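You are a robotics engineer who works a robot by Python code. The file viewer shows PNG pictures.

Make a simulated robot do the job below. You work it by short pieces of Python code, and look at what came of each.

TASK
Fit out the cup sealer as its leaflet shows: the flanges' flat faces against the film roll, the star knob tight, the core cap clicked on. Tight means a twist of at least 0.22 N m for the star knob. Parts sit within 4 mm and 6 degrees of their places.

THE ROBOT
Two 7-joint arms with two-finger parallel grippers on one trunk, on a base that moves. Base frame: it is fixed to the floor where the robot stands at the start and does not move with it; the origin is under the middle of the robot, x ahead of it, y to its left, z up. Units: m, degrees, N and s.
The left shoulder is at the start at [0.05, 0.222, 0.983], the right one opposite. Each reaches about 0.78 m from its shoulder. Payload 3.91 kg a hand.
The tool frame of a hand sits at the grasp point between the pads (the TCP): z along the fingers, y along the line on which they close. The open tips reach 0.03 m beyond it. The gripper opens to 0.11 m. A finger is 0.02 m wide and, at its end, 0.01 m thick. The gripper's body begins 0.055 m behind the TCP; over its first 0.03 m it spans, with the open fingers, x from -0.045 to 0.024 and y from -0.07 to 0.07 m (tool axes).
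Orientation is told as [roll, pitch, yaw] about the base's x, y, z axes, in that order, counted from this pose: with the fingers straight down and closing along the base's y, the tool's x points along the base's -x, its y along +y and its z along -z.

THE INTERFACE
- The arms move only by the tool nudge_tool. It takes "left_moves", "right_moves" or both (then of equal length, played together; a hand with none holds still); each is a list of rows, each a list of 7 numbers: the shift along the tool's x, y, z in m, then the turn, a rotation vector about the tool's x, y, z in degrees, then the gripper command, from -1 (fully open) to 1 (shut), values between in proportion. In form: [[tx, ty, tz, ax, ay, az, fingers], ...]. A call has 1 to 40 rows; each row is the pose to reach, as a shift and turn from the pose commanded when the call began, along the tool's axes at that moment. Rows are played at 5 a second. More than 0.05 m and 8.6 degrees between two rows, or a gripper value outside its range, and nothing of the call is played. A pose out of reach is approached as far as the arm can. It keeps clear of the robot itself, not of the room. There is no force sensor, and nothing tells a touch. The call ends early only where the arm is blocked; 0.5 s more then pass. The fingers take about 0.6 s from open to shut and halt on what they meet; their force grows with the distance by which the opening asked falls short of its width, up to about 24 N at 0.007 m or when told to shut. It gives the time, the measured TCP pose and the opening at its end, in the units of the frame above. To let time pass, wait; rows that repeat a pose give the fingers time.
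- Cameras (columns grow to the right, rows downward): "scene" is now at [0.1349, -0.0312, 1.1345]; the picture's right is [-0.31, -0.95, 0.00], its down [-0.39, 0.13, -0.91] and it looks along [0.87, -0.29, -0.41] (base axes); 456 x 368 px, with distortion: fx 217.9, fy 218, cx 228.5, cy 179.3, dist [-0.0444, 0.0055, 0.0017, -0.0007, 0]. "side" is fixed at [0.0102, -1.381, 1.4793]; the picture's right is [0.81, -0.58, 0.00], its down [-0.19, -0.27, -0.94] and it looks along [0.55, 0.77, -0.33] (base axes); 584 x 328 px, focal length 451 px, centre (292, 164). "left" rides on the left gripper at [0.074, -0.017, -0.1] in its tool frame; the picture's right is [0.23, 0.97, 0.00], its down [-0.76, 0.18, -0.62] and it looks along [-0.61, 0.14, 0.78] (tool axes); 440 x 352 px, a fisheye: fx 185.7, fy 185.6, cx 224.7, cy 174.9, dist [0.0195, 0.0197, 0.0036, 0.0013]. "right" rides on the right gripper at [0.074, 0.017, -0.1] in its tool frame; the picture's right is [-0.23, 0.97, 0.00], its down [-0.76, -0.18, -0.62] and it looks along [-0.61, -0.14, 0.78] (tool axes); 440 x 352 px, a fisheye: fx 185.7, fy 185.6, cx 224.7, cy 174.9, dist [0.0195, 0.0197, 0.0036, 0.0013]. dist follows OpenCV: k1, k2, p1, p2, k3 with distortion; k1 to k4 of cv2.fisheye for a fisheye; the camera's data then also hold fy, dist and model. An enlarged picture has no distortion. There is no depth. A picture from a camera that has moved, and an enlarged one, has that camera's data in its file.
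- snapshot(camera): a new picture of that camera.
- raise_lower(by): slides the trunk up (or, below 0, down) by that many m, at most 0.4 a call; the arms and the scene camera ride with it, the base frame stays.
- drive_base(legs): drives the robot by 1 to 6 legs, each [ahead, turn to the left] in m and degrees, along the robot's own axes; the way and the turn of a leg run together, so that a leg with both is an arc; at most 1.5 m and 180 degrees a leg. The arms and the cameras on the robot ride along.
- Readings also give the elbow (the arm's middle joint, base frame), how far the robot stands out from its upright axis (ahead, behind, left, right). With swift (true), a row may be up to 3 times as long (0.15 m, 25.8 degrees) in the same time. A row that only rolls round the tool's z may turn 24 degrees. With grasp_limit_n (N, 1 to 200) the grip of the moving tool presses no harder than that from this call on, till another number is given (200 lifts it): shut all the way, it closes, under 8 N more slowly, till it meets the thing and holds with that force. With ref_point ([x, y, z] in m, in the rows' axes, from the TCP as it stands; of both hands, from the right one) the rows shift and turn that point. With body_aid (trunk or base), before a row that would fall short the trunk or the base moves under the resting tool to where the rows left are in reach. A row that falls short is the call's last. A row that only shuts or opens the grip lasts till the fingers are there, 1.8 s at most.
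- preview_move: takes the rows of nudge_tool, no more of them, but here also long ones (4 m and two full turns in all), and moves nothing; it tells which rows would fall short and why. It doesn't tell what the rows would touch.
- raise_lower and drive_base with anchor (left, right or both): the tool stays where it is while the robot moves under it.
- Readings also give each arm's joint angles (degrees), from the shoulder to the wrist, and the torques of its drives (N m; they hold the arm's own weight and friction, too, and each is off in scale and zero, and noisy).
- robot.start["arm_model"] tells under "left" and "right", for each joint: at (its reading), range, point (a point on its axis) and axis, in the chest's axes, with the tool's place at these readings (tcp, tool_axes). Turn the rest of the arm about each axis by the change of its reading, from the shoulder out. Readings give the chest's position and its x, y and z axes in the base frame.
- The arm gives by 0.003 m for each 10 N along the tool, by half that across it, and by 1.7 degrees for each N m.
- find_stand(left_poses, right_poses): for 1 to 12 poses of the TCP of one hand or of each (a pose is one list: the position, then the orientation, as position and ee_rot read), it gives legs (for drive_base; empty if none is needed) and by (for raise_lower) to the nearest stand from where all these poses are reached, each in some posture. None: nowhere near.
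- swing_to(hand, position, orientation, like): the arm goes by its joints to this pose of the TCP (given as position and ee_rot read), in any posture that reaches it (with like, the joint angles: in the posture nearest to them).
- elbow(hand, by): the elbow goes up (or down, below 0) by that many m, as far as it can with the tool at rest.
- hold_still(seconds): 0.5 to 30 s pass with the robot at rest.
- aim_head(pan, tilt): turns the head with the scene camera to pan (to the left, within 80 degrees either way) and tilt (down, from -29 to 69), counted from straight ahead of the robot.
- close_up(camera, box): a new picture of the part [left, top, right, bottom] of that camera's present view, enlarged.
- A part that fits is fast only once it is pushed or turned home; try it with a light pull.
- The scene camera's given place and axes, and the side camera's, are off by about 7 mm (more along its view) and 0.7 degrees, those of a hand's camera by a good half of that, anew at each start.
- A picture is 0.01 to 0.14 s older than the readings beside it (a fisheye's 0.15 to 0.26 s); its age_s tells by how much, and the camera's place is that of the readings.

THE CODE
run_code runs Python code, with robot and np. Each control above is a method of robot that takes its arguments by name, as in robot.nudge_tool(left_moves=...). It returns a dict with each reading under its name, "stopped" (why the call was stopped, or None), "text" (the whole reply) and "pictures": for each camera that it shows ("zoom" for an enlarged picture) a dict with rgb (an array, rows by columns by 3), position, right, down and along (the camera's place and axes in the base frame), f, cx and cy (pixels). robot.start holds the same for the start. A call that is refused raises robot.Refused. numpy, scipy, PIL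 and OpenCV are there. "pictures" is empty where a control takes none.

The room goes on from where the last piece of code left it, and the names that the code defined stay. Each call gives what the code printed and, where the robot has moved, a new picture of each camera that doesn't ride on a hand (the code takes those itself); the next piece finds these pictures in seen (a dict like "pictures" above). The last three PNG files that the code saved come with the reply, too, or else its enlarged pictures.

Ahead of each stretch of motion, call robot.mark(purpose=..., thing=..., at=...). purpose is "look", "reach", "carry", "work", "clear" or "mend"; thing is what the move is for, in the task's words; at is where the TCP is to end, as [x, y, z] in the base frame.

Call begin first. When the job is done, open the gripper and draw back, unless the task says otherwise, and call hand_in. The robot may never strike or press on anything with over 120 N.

Request:
begin()

```text
The code runs in /workdir/runs/start0.
time: 0.0
left_position: [0.465, 0.024, 1.0807]
left_ee_rot: [0.0, -0.1, 0.0]
left_gripper_width: 0.1102
left_joint angles: [121.6, 4.2, -83.4, 52.6, -68.4, 115.2, -124.8]
left_joint torques: [10.02, 2.31, 2.73, -0.58, -0.01, -0.14, -0.01]
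left_elbow: [0.3047, 0.2243, 1.1418]
right_position: [0.306, -0.2624, 1.1256]
right_ee_rot: [0.0, 0.0, 0.0]
right_gripper_width: 0.1102
right_joint angles: [-5.8, 136.8, 44.3, 95.7, -36.2, 109.1, -142.5]
right_joint torques: [6.18, 4.38, 3.21, -4.13, 0.04, -0.01, -0.01]
right_elbow: [0.0893, -0.4137, 1.2084]
trunk travel left (down, up): [-0.225, 0.257]
robot x, y, heading: [-0.0014, 0.0005, 0.2]
stands out: [0.513, 0.293, 0.293, 0.491]
chest position: [-0.0003, -0.0005, 0.9828]
chest axes: [[1.0, 0.0, 0.0], [0.0, 1.0, 0.0], [0.0, 0.0, 1.0]]
head pan, tilt: [-18.2, 24.0]
at 0 s; pictures: scene, side
```

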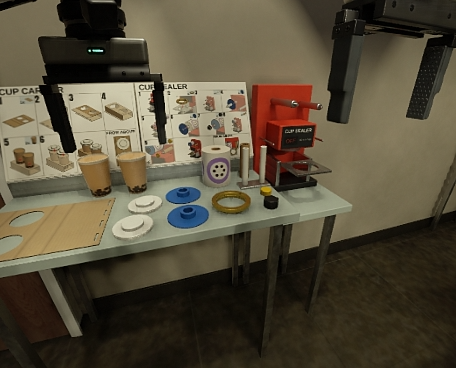

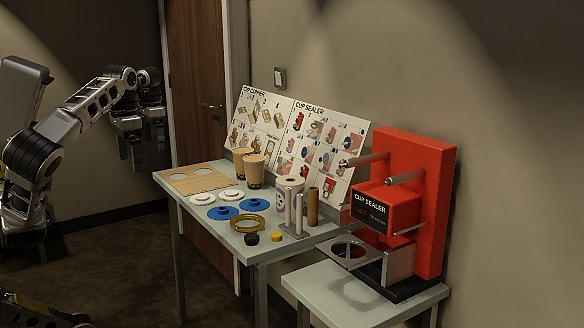

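```python
from PIL import Image
import cv2
def save(p,name,scale=1):
    im=Image.fromarray(p['rgb'] if isinstance(p,dict) else p)
    if scale!=1: im=im.resize((int(im.width*scale),int(im.height*scale)),Image.LANCZOS)
    im.save(name)
r=robot.close_up(camera='side',box=[270,95,375,205]); z1=r['pictures']['zoom']; save(z1,'a.png')
print(r['text']); print({k:v for k,v in z1.items() if k!='rgb'}, z1['rgb'].shape)
r=robot.close_up(camera='scene',box=[135,78,255,170]); save(r['pictures']['zoom'],'b.png')
r=robot.close_up(camera='scene',box=[190,80,340,220]); save(r['pictures']['zoom'],'c.png')
print(robot.start.keys()); print(robot.start['arm_model'])
```

```text
2.98 times; it has an f, cx and cy of its own
{'position': array([ 0.0102, -1.381 ,  1.4793]), 'right': array([ 0.8112, -0.5847,  0.    ]), 'down': array([-0.1924, -0.2669, -0.9443]), 'along': array([ 0.5522,  0.766 , -0.3291]), 'f': 1343.6, 'cx': 201.1, 'cy': 205.7, 'age_s': 0.067} (328, 584, 3)
dict_keys(['stopped', 'text', 'time', 'left_position', 'left_ee_rot', 'left_gripper_width', 'left_joint angles', 'left_joint torques', 'left_elbow', 'right_position', 'right_ee_rot', 'right_gripper_width', 'right_joint angles', 'right_joint torques', 'right_elbow', 'trunk travel left (down, up)', 'robot x, y, heading', 'stands out', 'chest position', 'chest axes', 'head pan, tilt', 'pictures', 'arm_model'])
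{'left': {'at': [121.63, 4.21, -83.41, 52.61, -68.42, 115.16, -124.78], 'range': [[-66.0, 170.0], [-23.0, 147.0], [-147.0, 147.0], [2.0, 144.0], [-164.0, 164.0], [-115.0, 115.0], [-172.0, 172.0]], 'point': [[0.05, 0.1578, 0.0], [0.05, 0.2222, 0.0], [0.1258, 0.2288, 0.0467], [0.3028, 0.2242, 0.1583], [0.3639, 0.169, 0.2042], [0.4652, 0.0236, 0.2876], [0.4652, 0.0236, 0.2326]], 'axis': [[0.0, -1.0, 0.0], [-0.5244, 0.0, 0.8515], [-0.8492, -0.0733, -0.523], [0.5281, -0.1144, -0.8415], [-0.5172, 0.7426, -0.4255], [0.8205, 0.5716, 0.0002], [-0.0004, 0.0002, 1.0]], 'slides': [False, False, False, False, False, False, False], 'tcp': [0.4653, 0.0235, 0.0976], 'tool_axes': [[-1.0, -0.0015, -0.0004], [-0.0015, 1.0, -0.0002], [0.0004, -0.0002, -1.0]]}, 'right': {'at': [-5.84, 136.8, 44.33, 95.74, -36.2, 109.15, -142.48], 'range': [[-66.0, 170.0], [-23.0, 147.0], [-147.0, 147.0], [2.0, 144.0], [-164.0, 164.0], [-115.0, 115.0], [-172.0, 172.0]], 'point': [[0.05, -0.1578, 0.0], [0.05, -0.2222, 0.0], [0.0566, -0.2834, 0.0647], [0.0873, -0.4158, 0.2239], [0.1593, -0.3754, 0.2694], [0.306, -0.2627, 0.3337], [0.306, -0.2627, 0.2787]], 'axis': [[0.0, -1.0, 0.0], [-0.9948, 0.0, 0.1017], [0.0741, -0.6846, 0.7251], [-0.6454, 0.5214, 0.5582], [0.749, 0.5753, 0.3286], [-0.6092, 0.793, 0.0005], [0.0002, 0.0008, -1.0]], 'slides': [False, False, False, False, False, False, False], 'tcp': [0.306, -0.2626, 0.1437], 'tool_axes': [[-1.0, -0.0003, -0.0002], [-0.0003, 1.0, 0.0008], [0.0002, 0.0008, -1.0]]}}
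at 0 s; pictures: a.png, b.png, c.png
```

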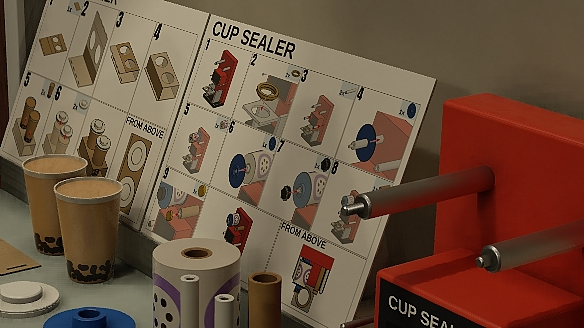

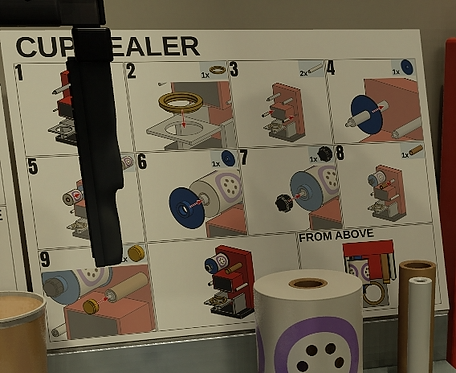

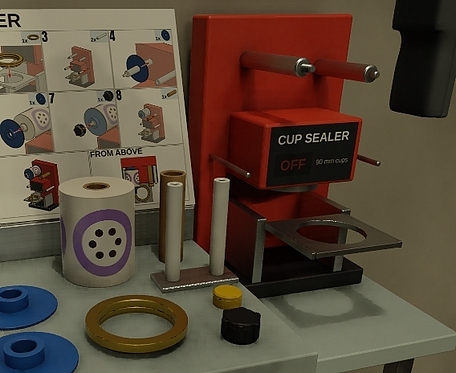

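```python
def zoom(cam,box,name=None,scale=1):
    r=robot.close_up(camera=cam,box=list(box)); p=r['pictures']['zoom']
    if name: save(p,name,scale)
    return p
a=zoom('scene',[150,92,210,140],'a.png',2)
b=zoom('scene',[192,90,252,138],'b.png',2)
c=zoom('scene',[140,122,205,174],'c.png',2)
```

```text
at 0 s; pictures: a.png, b.png, c.png
```

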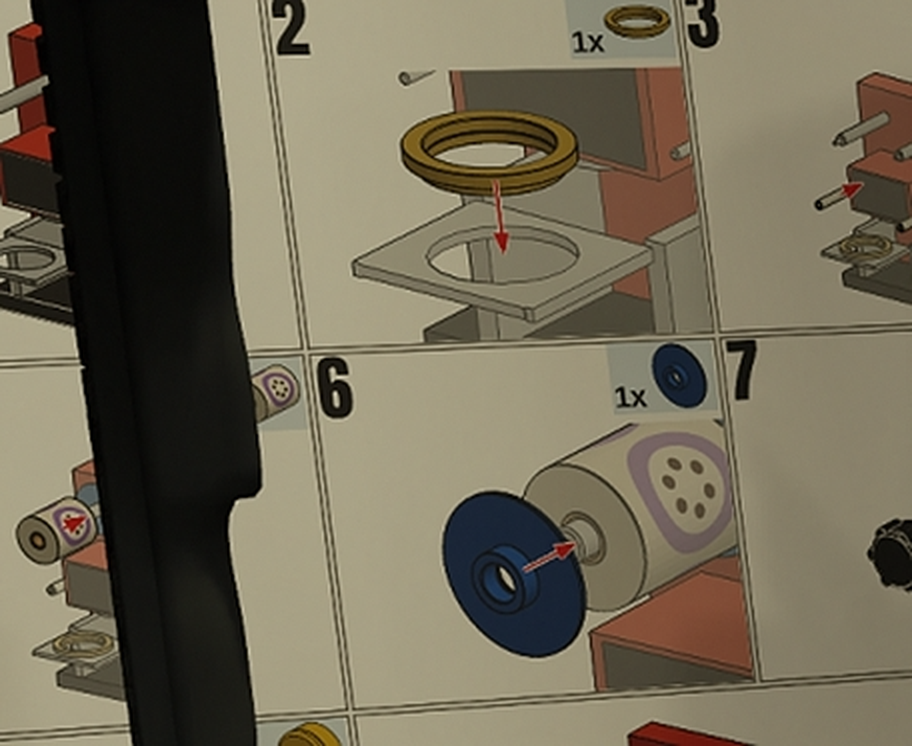

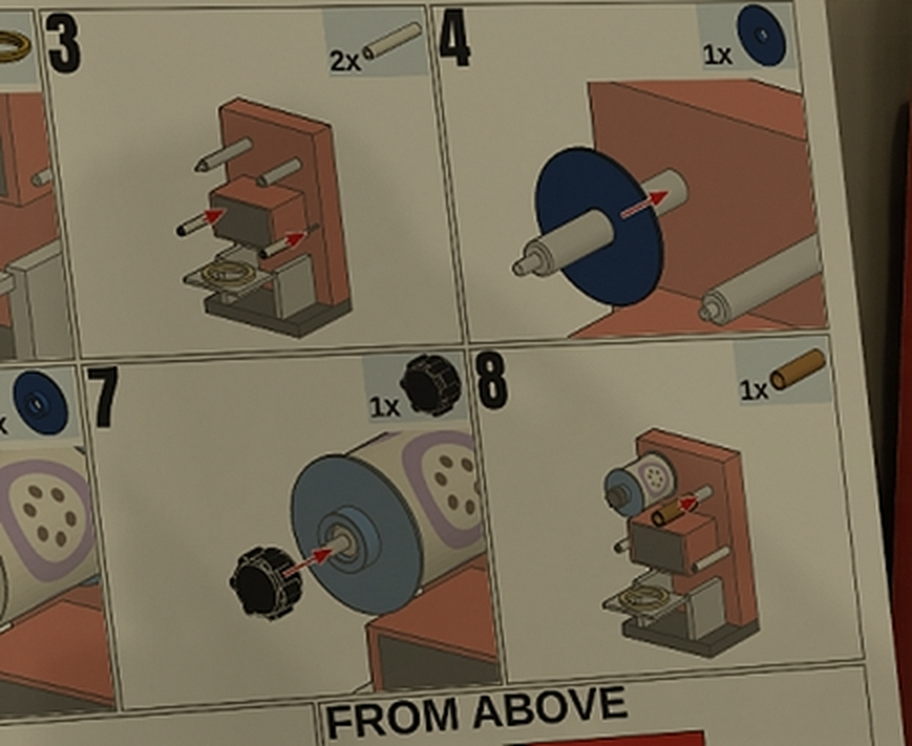

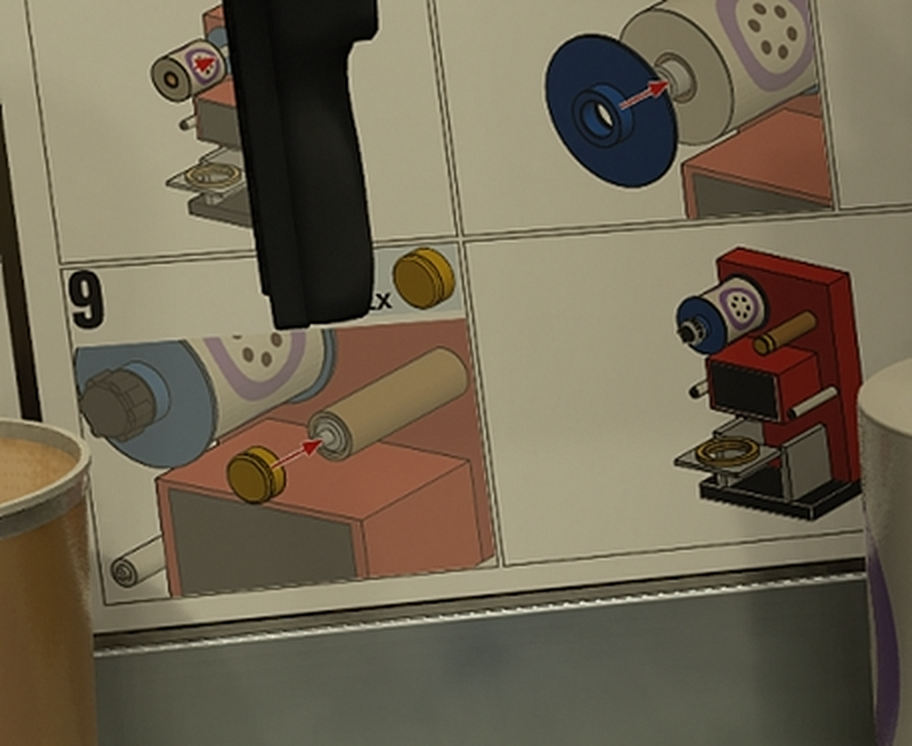

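```python
a=zoom('side',[283,103,378,156],'a.png',2)
b=zoom('side',[270,135,365,188],'b.png',2)
c=zoom('side',[270,165,365,218],'c.png',2)
```

```text
at 0 s; pictures: a.png, b.png, c.png
```

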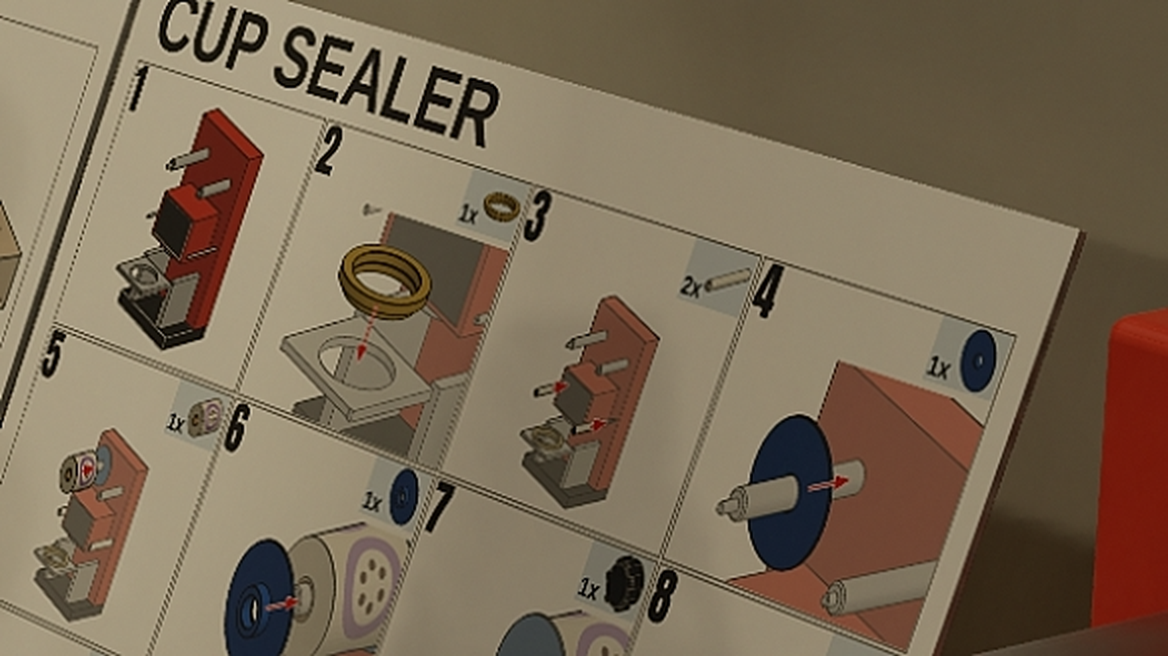

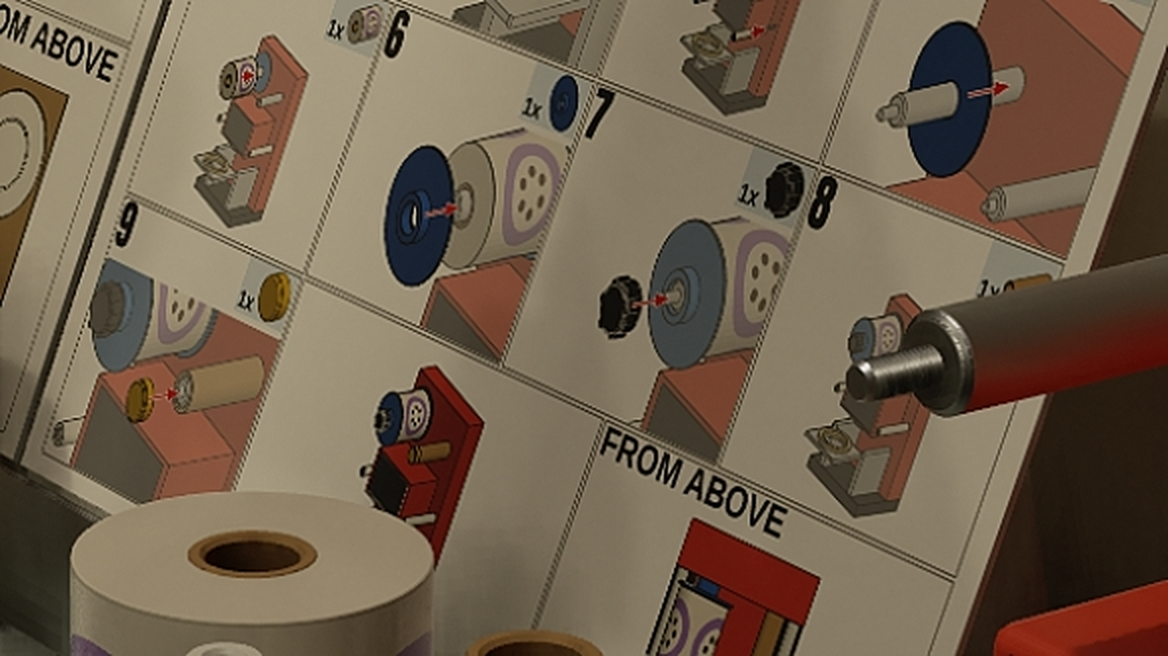

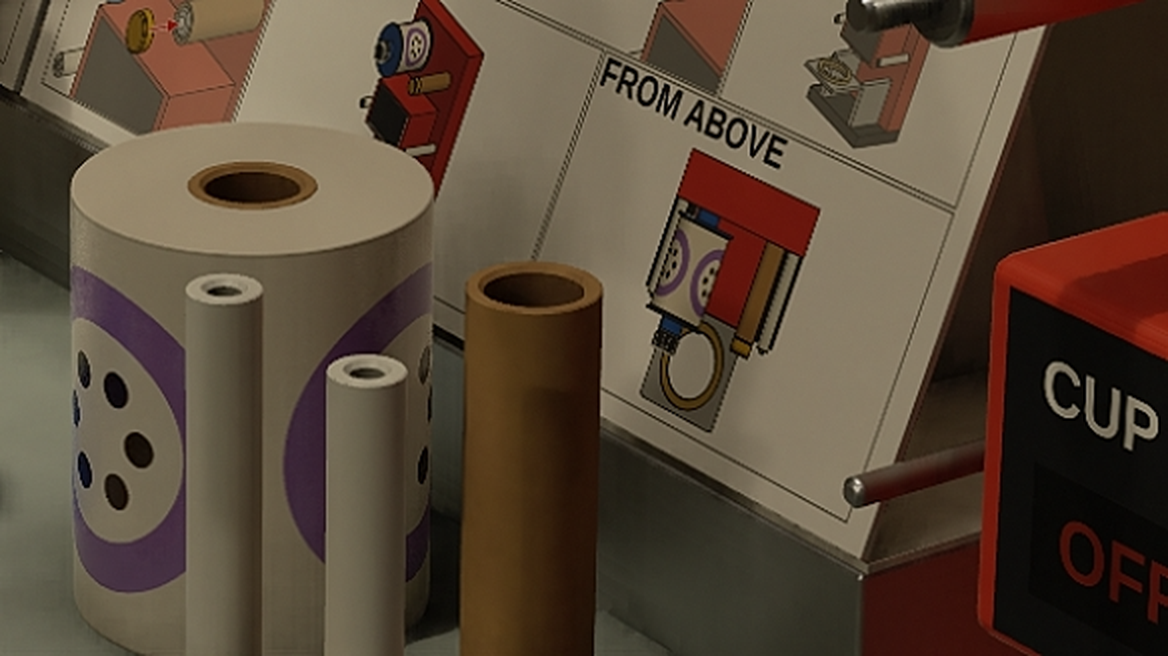

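```python
a=zoom('side',[195,185,295,250],'a.png',2)
b=zoom('side',[235,195,335,255],'b.png',2)
c=zoom('side',[310,115,470,315],'c.png',2.5)
```

```text
at 0 s; pictures: a.png, b.png, c.png
```

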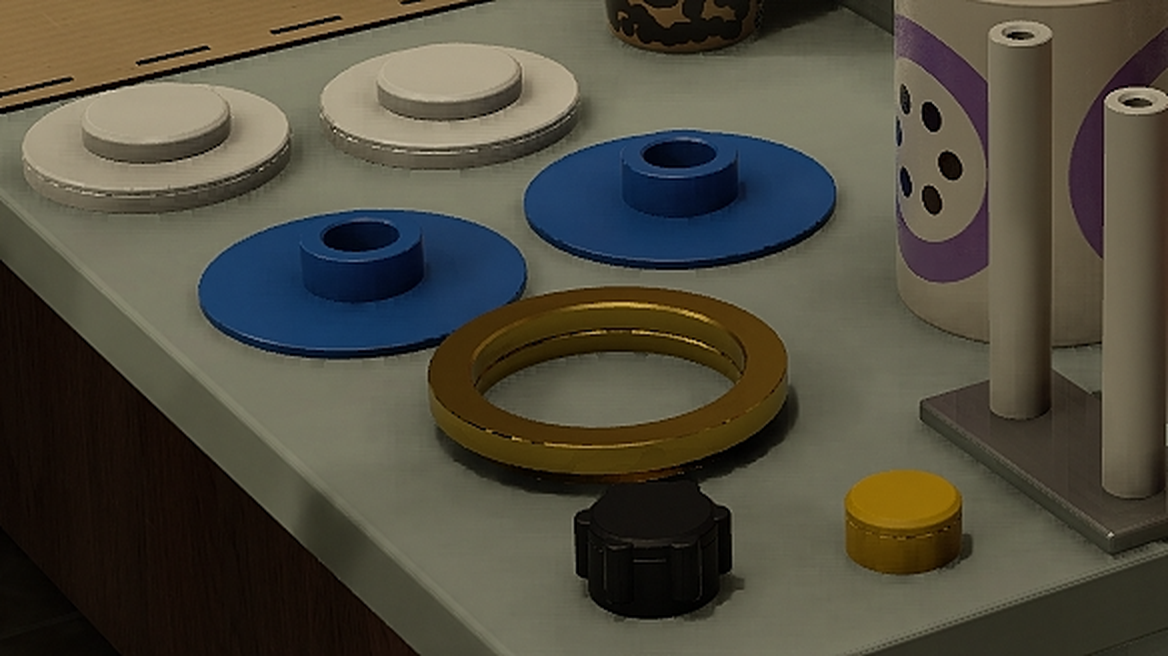

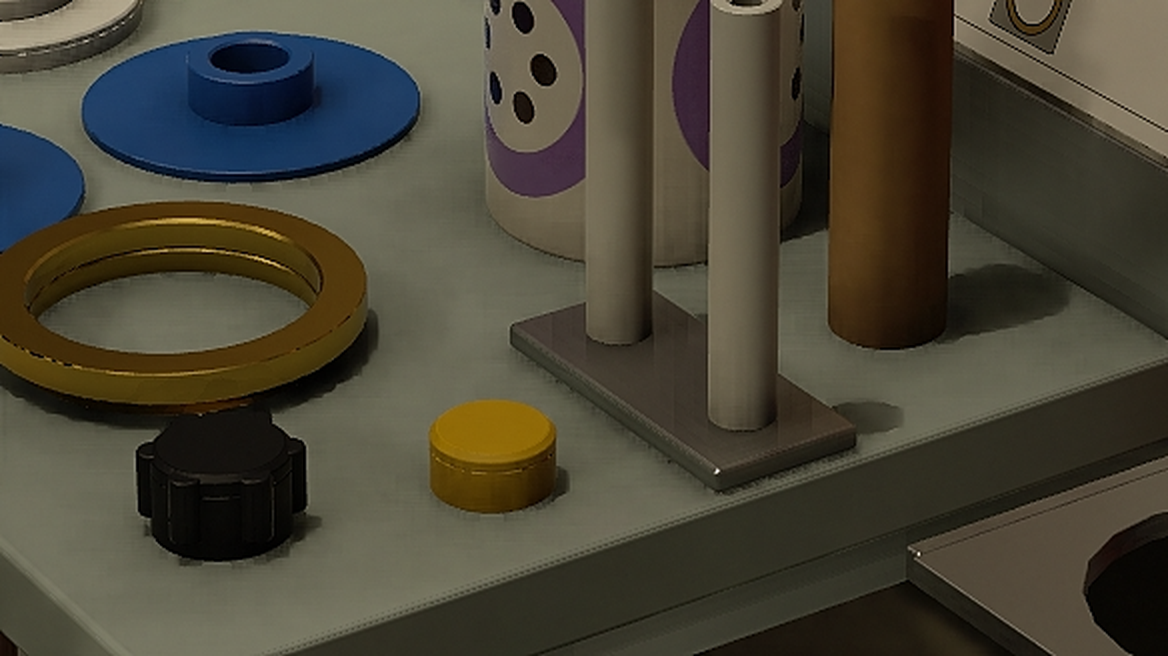

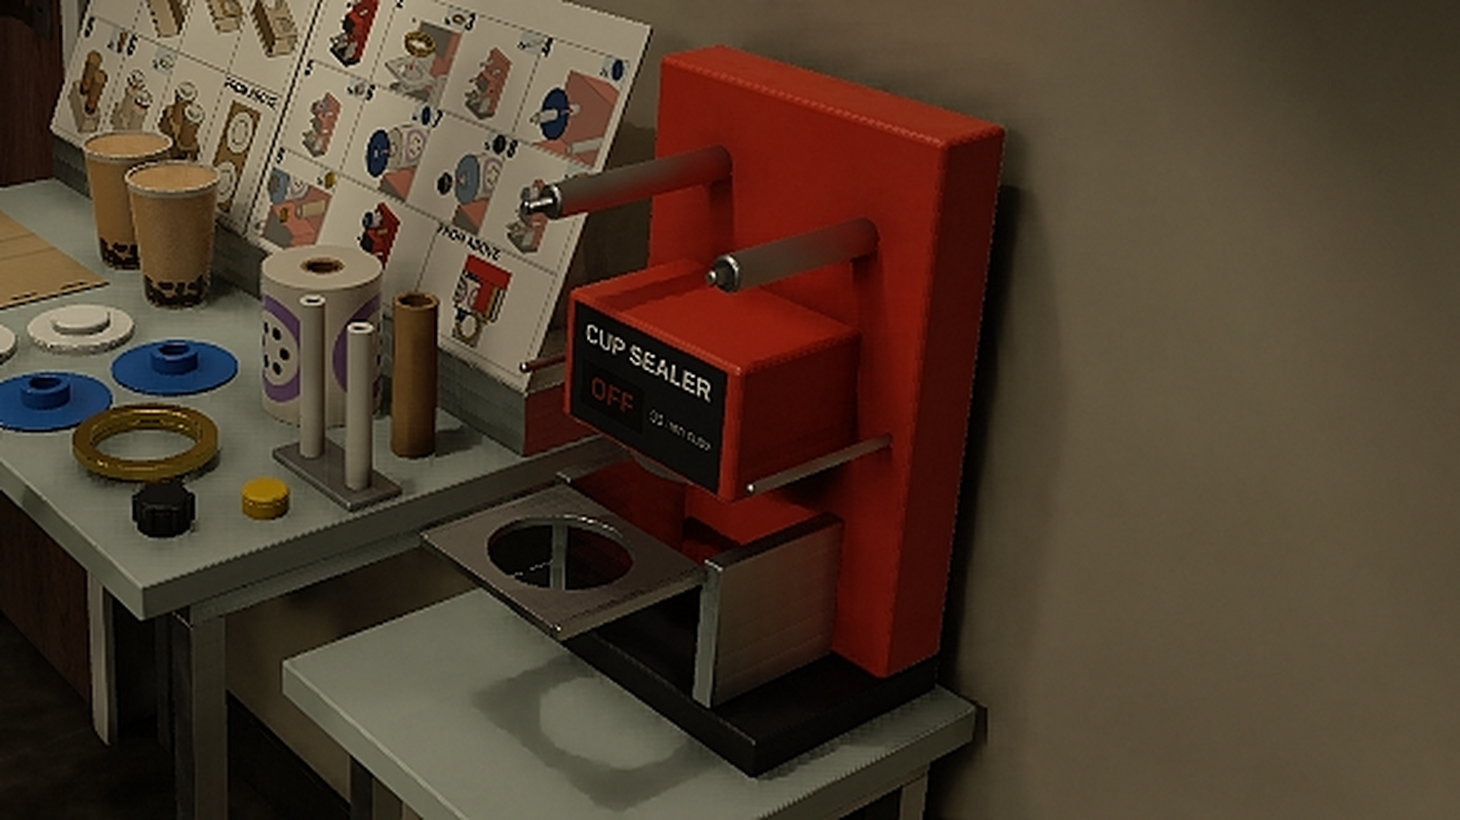

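```python
a=zoom('scene',[155,175,230,235],'a.png',2)
b=zoom('scene',[205,160,285,222],'b.png',2)
c=zoom('scene',[245,80,340,195],'c.png',2.5)
```

```text
at 0 s; pictures: a.png, b.png, c.png
```

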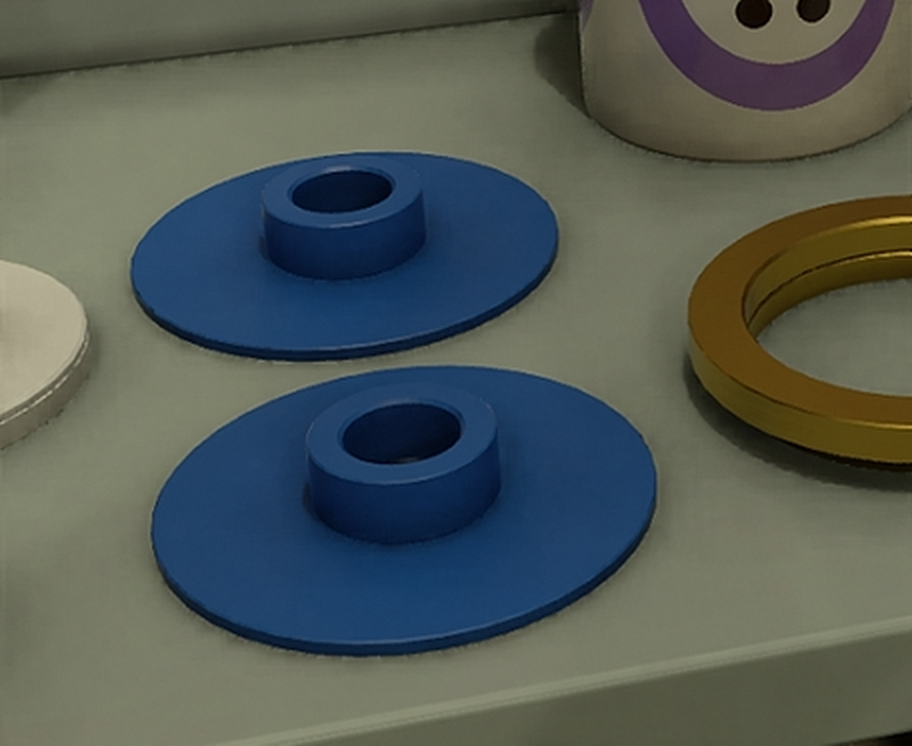

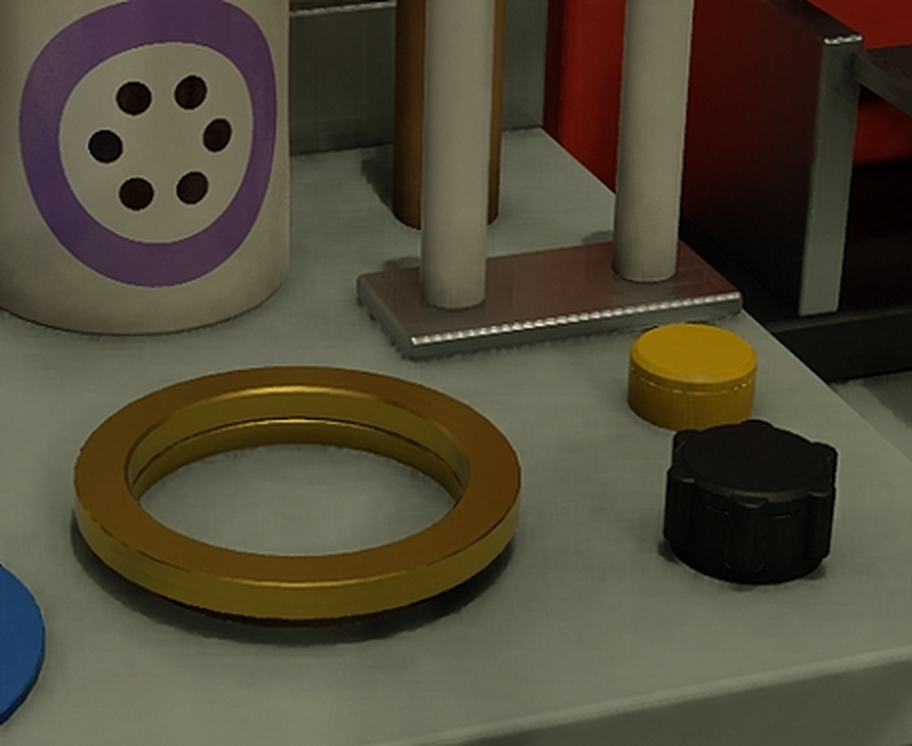

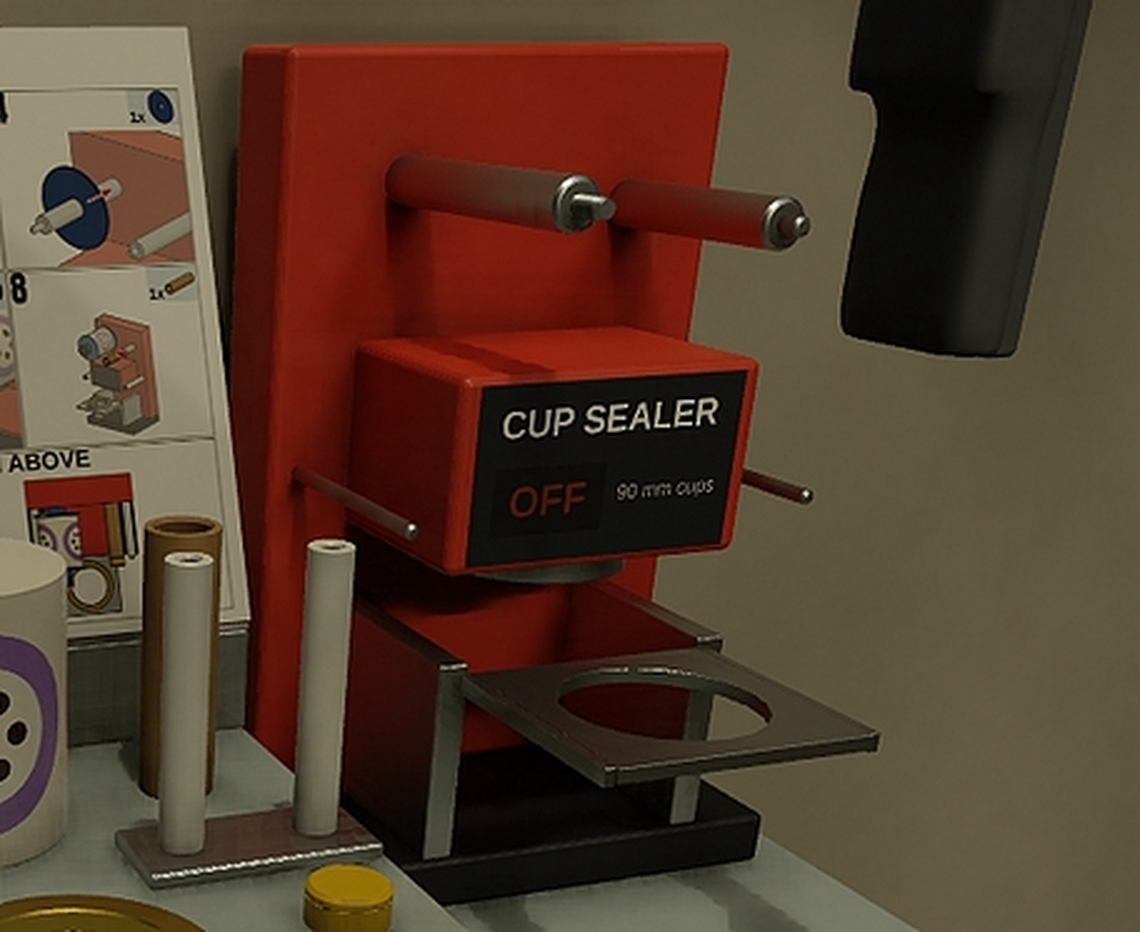

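```python
from scipy.spatial.transform import Rotation as Rot
from scipy.optimize import least_squares
np.set_printoptions(precision=4,suppress=True,linewidth=160)
def ray(p,u,v,s=1):
    u=(u+0.5)/s-0.5; v=(v+0.5)/s-0.5
    d=np.array(p['along'])+np.array(p['right'])*(u-p['cx'])/p['f']+np.array(p['down'])*(v-p['cy'])/p.get('fy',p['f'])
    return np.array(p['position'],float),d/np.linalg.norm(d)
def tri(*rays):
    A=np.zeros((3,3));b=np.zeros(3)
    for o,d in rays:
        M=np.eye(3)-np.outer(d,d);A+=M;b+=M@o
    x=np.linalg.solve(A,b)
    return x,[float(np.linalg.norm(np.cross(x-o,d))) for o,d in rays]
S1=zoom('side',[195,185,295,250]);S2=zoom('side',[235,195,335,255]);S3=zoom('side',[310,115,470,315])
C1=zoom('scene',[155,175,230,235]);C2=zoom('scene',[205,160,285,222]);C3=zoom('scene',[245,80,340,195])
print({k:v for k,v in C3.items() if k!='rgb'})
pts={
'flangeA(near) top':(ray(S1,361,236,2),ray(C1,402,433,2)),
'flangeB(far) top':(ray(S1,680,153,2),ray(C1,342,190,2)),
'ring top':(ray(S1,609,365,2),ray(C2,298,470,2)),
'knob top':(ray(S1,654,512,2),ray(C2,752,460,2)),
'cap top':(ray(S1,904,497,2),ray(C2,693,350,2)),
'roller1 top':(ray(S3,313,300,2.5),ray(C3,188,559,2.5)),
'roller2 top':(ray(S3,360,327,2.5),ray(C3,331,546,2.5)),
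'core top':(ray(S3,417,300,2.5),ray(C3,184,526,2.5)),
'spindle tip':(ray(S3,526,207,2.5),ray(C3,609,210,2.5)),
'spindle2 tip':(ray(S3,711,276,2.5),ray(C3,802,225,2.5)),
'pinL tip':(ray(S3,524,367,2.5),ray(C3,412,532,2.5)),
'pinR tip':(ray(S3,751,489,2.5),ray(C3,808,495,2.5)),
'tray hole':(ray(S3,561,552,2.5),ray(C3,666,705,2.5)),
'tray FL':(ray(S3,421,533,2.5),ray(C3,607,769,2.5)),
'tray FR':(ray(S3,557,628,2.5),ray(C3,879,735,2.5)),
'col top FL':(ray(S3,662,58,2.5),ray(C3,293,46,2.5)),
'col top FR':(ray(S3,944,146,2.5),ray(C3,728,45,2.5)),
'head top FL':(ray(S3,571,291,2.5),ray(C3,470,381,2.5)),
'head top FR':(ray(S3,737,370,2.5),ray(C3,757,358,2.5)),
}
for k,v in pts.items():
    x,e=tri(*v);print(k,x,np.round(e,4))
```

```text
{'position': array([ 0.1349, -0.0312,  1.1345]), 'right': array([-0.3126, -0.9499,  0.    ]), 'down': array([-0.3857,  0.1269, -0.9138]), 'along': array([ 0.868 , -0.2857, -0.4061]), 'f': 690.3, 'cx': 20.8, 'cy': 322.2, 'age_s': 0.043}
flangeA(near) top [ 0.649  -0.0844  0.8193] [0.0003 0.0003]
flangeB(far) top [ 0.7752 -0.0874  0.8191] [0.0002 0.0002]
ring top [ 0.6703 -0.2157  0.8172] [0.0001 0.0001]
knob top [ 0.6236 -0.3227  0.8257] [0.0004 0.0004]
cap top [ 0.6988 -0.3453  0.8175] [0.0009 0.0009]
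roller1 top [ 0.774  -0.3004  0.9383] [0.0005 0.0005]
roller2 top [ 0.7716 -0.3645  0.9387] [0.0008 0.0008]
core top [ 0.8524 -0.331   0.9299] [0.0007 0.0007]
spindle tip [ 0.8056 -0.505   1.0665] [0.0007 0.0007]
spindle2 tip [ 0.8423 -0.6399  1.0522] [0.0017 0.0017]
pinL tip [ 0.8573 -0.4525  0.9157] [0.0007 0.0007]
pinR tip [ 0.8504 -0.6797  0.9167] [0.0022 0.0022]
tray hole [ 0.7949 -0.5657  0.835 ] [0.001 0.001]
tray FL [ 0.7329 -0.4893  0.8354] [0.0012 0.0012]
tray FR [ 0.7282 -0.6349  0.8352] [0.0015 0.0015]
col top FL [ 0.9938 -0.4412  1.1292] [0.0023 0.0023]
col top FR [ 0.9876 -0.6967  1.1282] [0.0036 0.0036]
head top FL [ 0.8704 -0.4846  0.9837] [0.0009 0.0009]
head top FR [ 0.866  -0.6469  0.9849] [0.0029 0.0029]
at 0 s; pictures: 020_zoom.png, 021_zoom.png, 022_zoom.png
```

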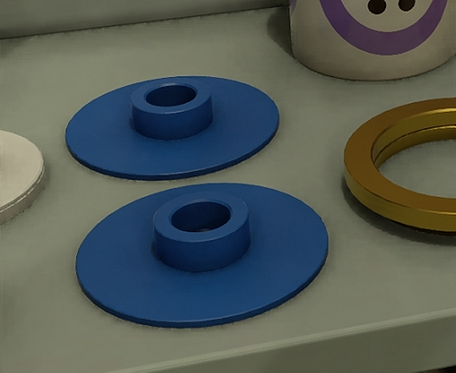

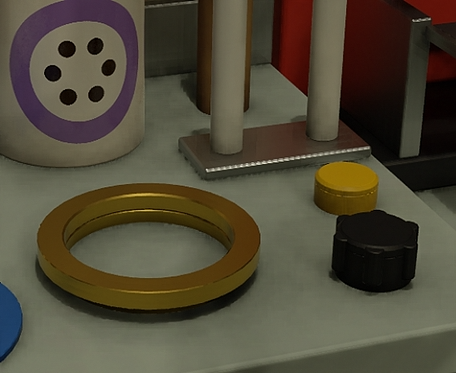

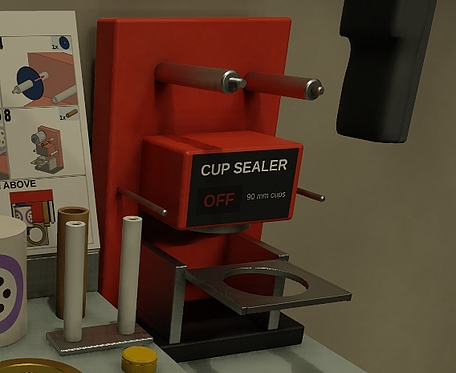

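```python
a=zoom('side',[0,150,330,328],'a.png',2); SA=a
b=zoom('side',[0,40,200,200],'b.png',2); SB=b
c=zoom('scene',[150,180,380,368],'c.png',2); CA=c
for n in 'abc':
    im=np.array(Image.open(n+'.png')).astype(float)/255
    Image.fromarray((im**0.55*255).astype(np.uint8)).save(n+'.png')
```

```text
at 0 s; pictures: a.png, b.png, c.png
```

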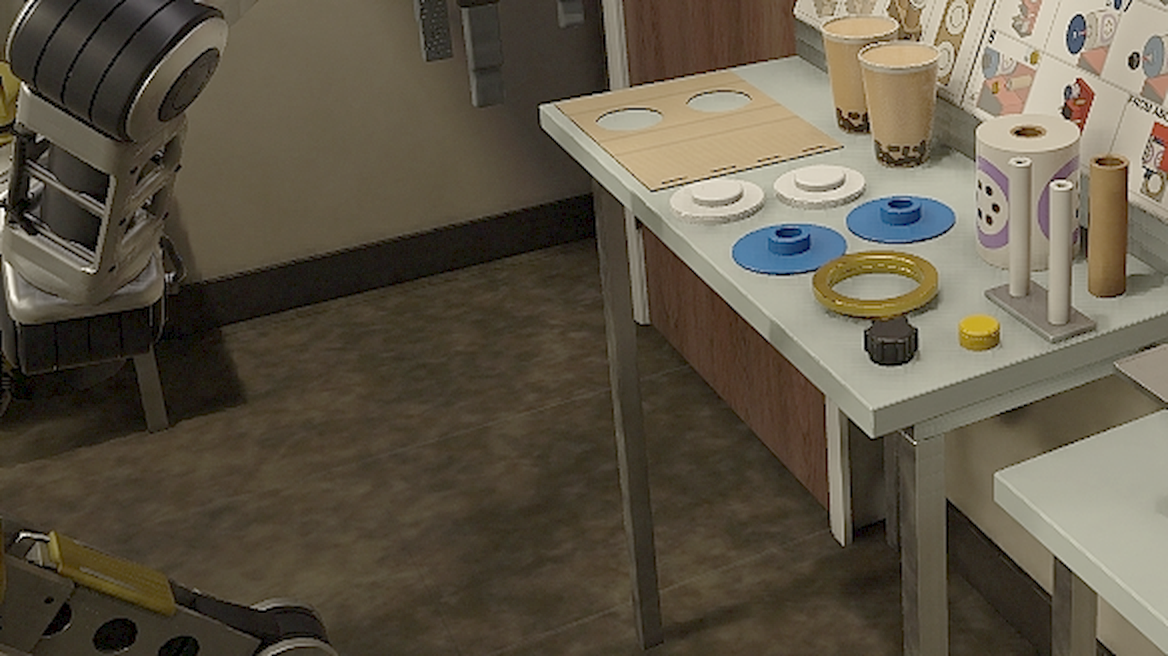

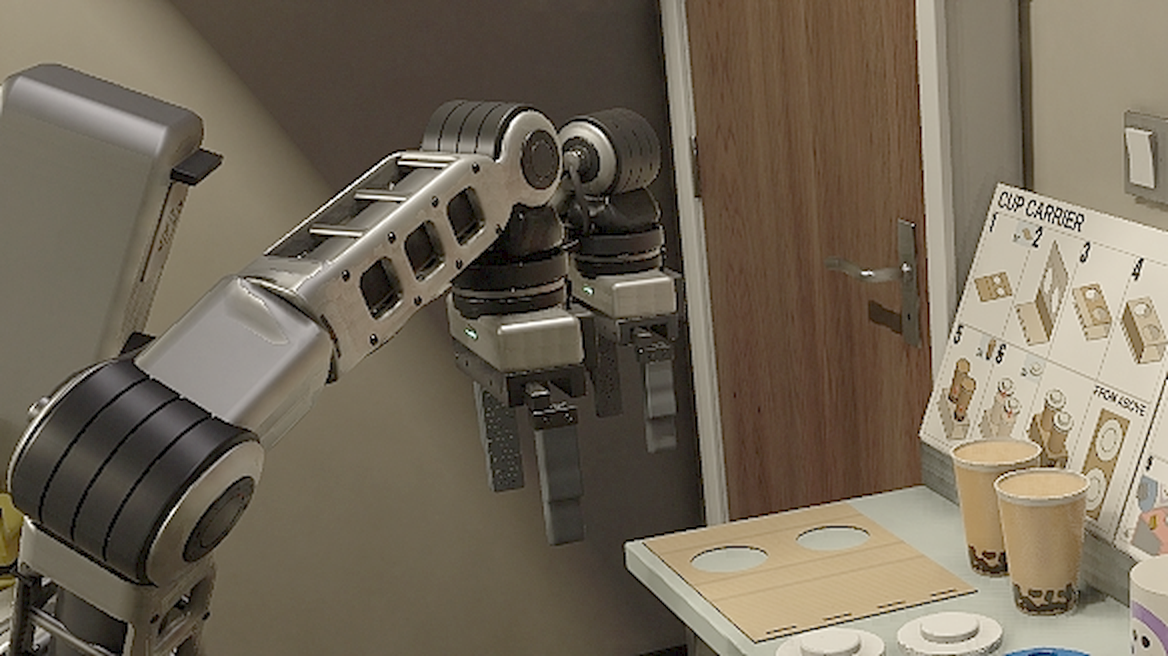

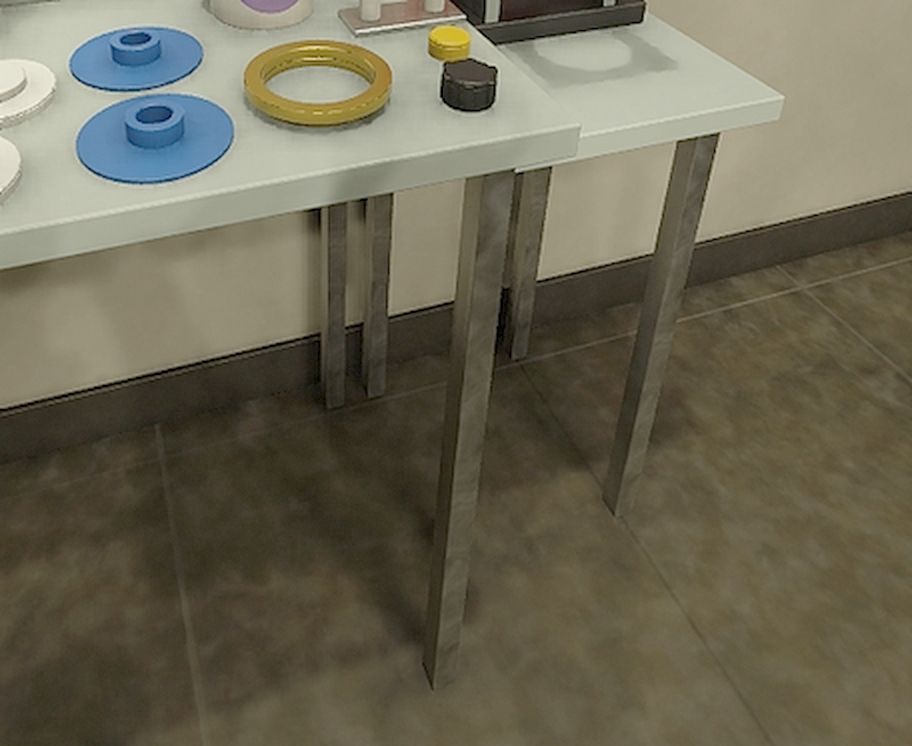

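```python
def onz(r,z): o,d=r; return o+d*(z-o[2])/d[2]
def onplane(r,p,n): o,d=r; n=np.array(n,float); return o+d*((np.array(p)-o)@n)/(d@n)
def proj(p,X,s=1):
    X=np.atleast_2d(X)-np.array(p['position']); z=X@np.array(p['along'])
    u=p['cx']+p['f']*(X@np.array(p['right']))/z; v=p['cy']+p.get('fy',p['f'])*(X@np.array(p['down']))/z
    return np.stack([(u+0.5)*s-0.5,(v+0.5)*s-0.5],1)
def width(p,uv1,uv2,X,s):
    o,d1=ray(p,*uv1,s);o,d2=ray(p,*uv2,s); a=np.arccos(d1@d2); return 2*np.linalg.norm(np.array(X)-o)*np.sin(a/2)
print('knee',onplane(ray(SA,335,640,2),[0,0,0],[0,1,0]),onplane(ray(SA,335,640,2),[0,-0.08,0],[0,1,0]))
print('leg',onz(ray(CA,434,688,2),0),onz(ray(CA,616,516,2),0),onz(ray(CA,514,360,2),0))
print('table corner',tri(ray(SA,873,410,2),ray(CA,579,125,2)), onz(ray(SA,540,106,2),0.8))
print('low table', onz(ray(CA,783,98,2),0.7))
fa=[0.649,-0.0844,0.803]
print('disc',width(S1,(198,285),(527,278),fa,2),width(C1,(151,520),(657,495),fa,2))
print('hub',width(S1,(300,250),(424,250),[0.649,-0.0844,0.815],2),width(C1,(307,445),(498,430),[0.649,-0.0844,0.819],2))
print('bore',width(S1,(323,236),(398,236),[0.649,-0.0844,0.819],2),width(C1,(343,438),(462,428),[0.649,-0.0844,0.819],2))
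rg=[0.6703,-0.2157,0.8172]
print('ring',width(S1,(428,372),(789,368),rg,2),width(C2,(74,480),(521,478),rg,2),'id',width(S1,(472,366),(747,364),rg,2),width(C2,(126,472),(470,470),rg,2))
print('knob',width(S1,(574,520),(732,520),[0.6236,-0.3227,0.8257],2),width(S1,(589,585),(719,585),[0.6236,-0.3227,0.805],2))
print('cap',width(S1,(845,505),(963,505),[0.6988,-0.3453,0.8175],2))
S4=zoom('side',[270,165,365,218])
print('roller',width(S4,(186,290),(263,290),[0.774,-0.3004,0.9383],2),'bore',width(S4,(205,290),(243,290),[0.774,-0.3004,0.9383],2))
print('core',width(S4,(466,288),(603,288),[0.8524,-0.331,0.93],2),'bore',width(S4,(483,288),(585,288),[0.8524,-0.331,0.93],2))
C4=zoom('scene',[190,80,340,220])
rt,e=tri(ray(S4,252,185,2),ray(C4,97,186,1));print('roll top',rt,e)
print('roll',width(S4,(71,190),(433,190),rt,2),'bore',width(S4,(203,185),(301,185),rt,2))
print('pin',width(S4,(853,477),(856,507),[0.8573,-0.4525,0.9157],2))
S5=zoom('side',[270,135,365,188])
print('spindle',width(S5,(935,308),(950,415),[0.83,-0.505,1.0665],2),'stud',width(S5,(880,354),(886,400),[0.81,-0.505,1.0665],2))
print('hole',width(S3,(487,548),(634,556),[0.7949,-0.5657,0.835],2.5))
print('table z', tri(ray(S2,718,489,2),ray(C2,742,312,2)))
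```

```text
knee [0.2015 0.     0.4926] [ 0.1905 -0.08    0.5498]
leg [ 0.6166 -0.3452  0.    ] [ 0.7237 -0.6798  0.    ] [ 1.0069 -0.6874  0.    ]
table corner (array([ 0.5671, -0.3858,  0.7986]), [0.0010182522368775973, 0.0010182522368774231]) [0.5925 0.4644 0.8   ]
low table [ 0.6741 -0.7187  0.7   ]
disc 0.1121006929188639 0.1120617968206442
hub 0.04217092934661584 0.04206146157633299
bore 0.02548616954410114 0.026229389627697577
ring 0.11642068631362423 0.11634385706899449 id 0.08873076581058174 0.08970974188582136
knob 0.04720087993413158 0.0390260873442041
cap 0.03606696881873807
roller 0.019839045901484532 bore 0.009790861517569338
core 0.035815688294291166 bore 0.02666682042919247
roll top [ 0.8419 -0.2184  0.9245] [0.0004010953256476225, 0.0004010953256479178]
roll 0.10007141828691038 bore 0.027105405892066503
pin 0.00738794911487959
spindle 0.02456092426327721 stud 0.010451730857632617
hole 0.10021751482504503
table z (array([ 0.7463, -0.3877,  0.8018]), [0.0006283504016429657, 0.0006283504016430235])
at 0 s; pictures: 026_zoom.png, 027_zoom.png, 028_zoom.png
```

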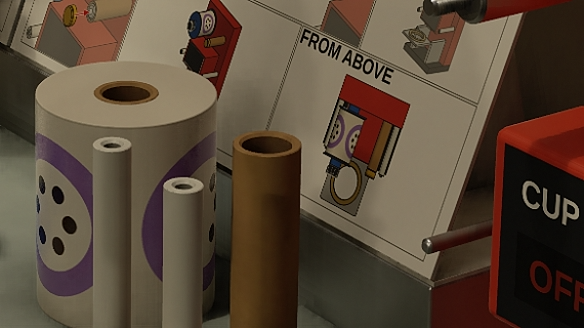

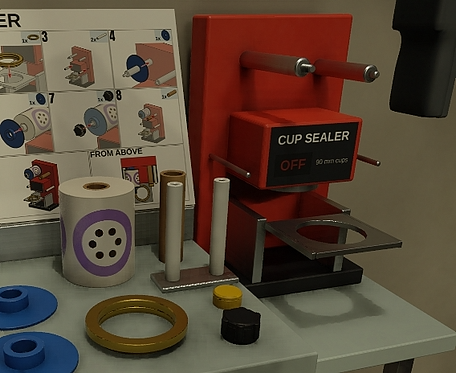

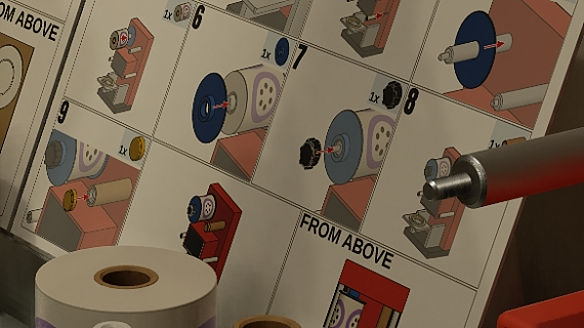

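```python
def snap(cam,name=None,scale=2,gam=1):
    p=robot.snapshot(camera=cam)['pictures'][cam]
    if name:
        im=p['rgb']
        if gam!=1: im=((im/255.)**gam*255).astype(np.uint8)
        save(im,name,scale)
    return p
R0=snap('right','a.png',2,0.6);L0=snap('left','b.png',2,0.6)
print({k:v for k,v in R0.items() if k!='rgb'})
print({k:v for k,v in L0.items() if k!='rgb'})
```

```text
{'position': array([ 0.2327, -0.2455,  1.2261]), 'right': array([ 0.2266,  0.974 , -0.    ]), 'down': array([ 0.7613, -0.1771,  0.6237]), 'along': array([ 0.6075, -0.1413, -0.7816]), 'f': 185.7, 'cx': 224.7, 'cy': 174.9, 'fy': 185.6, 'dist': array([0.0195, 0.0197, 0.0036, 0.0013]), 'model': 'fisheye', 'age_s': 0.22}
{'position': array([0.3901, 0.0057, 1.1826]), 'right': array([-0.2284,  0.9736, -0.0004]), 'down': array([0.7612, 0.1789, 0.6233]), 'along': array([ 0.607 ,  0.142 , -0.7819]), 'f': 185.7, 'cx': 224.7, 'cy': 174.9, 'fy': 185.6, 'dist': array([0.0195, 0.0197, 0.0036, 0.0013]), 'model': 'fisheye', 'age_s': 0.219}
at 0 s; pictures: a.png, b.png
```

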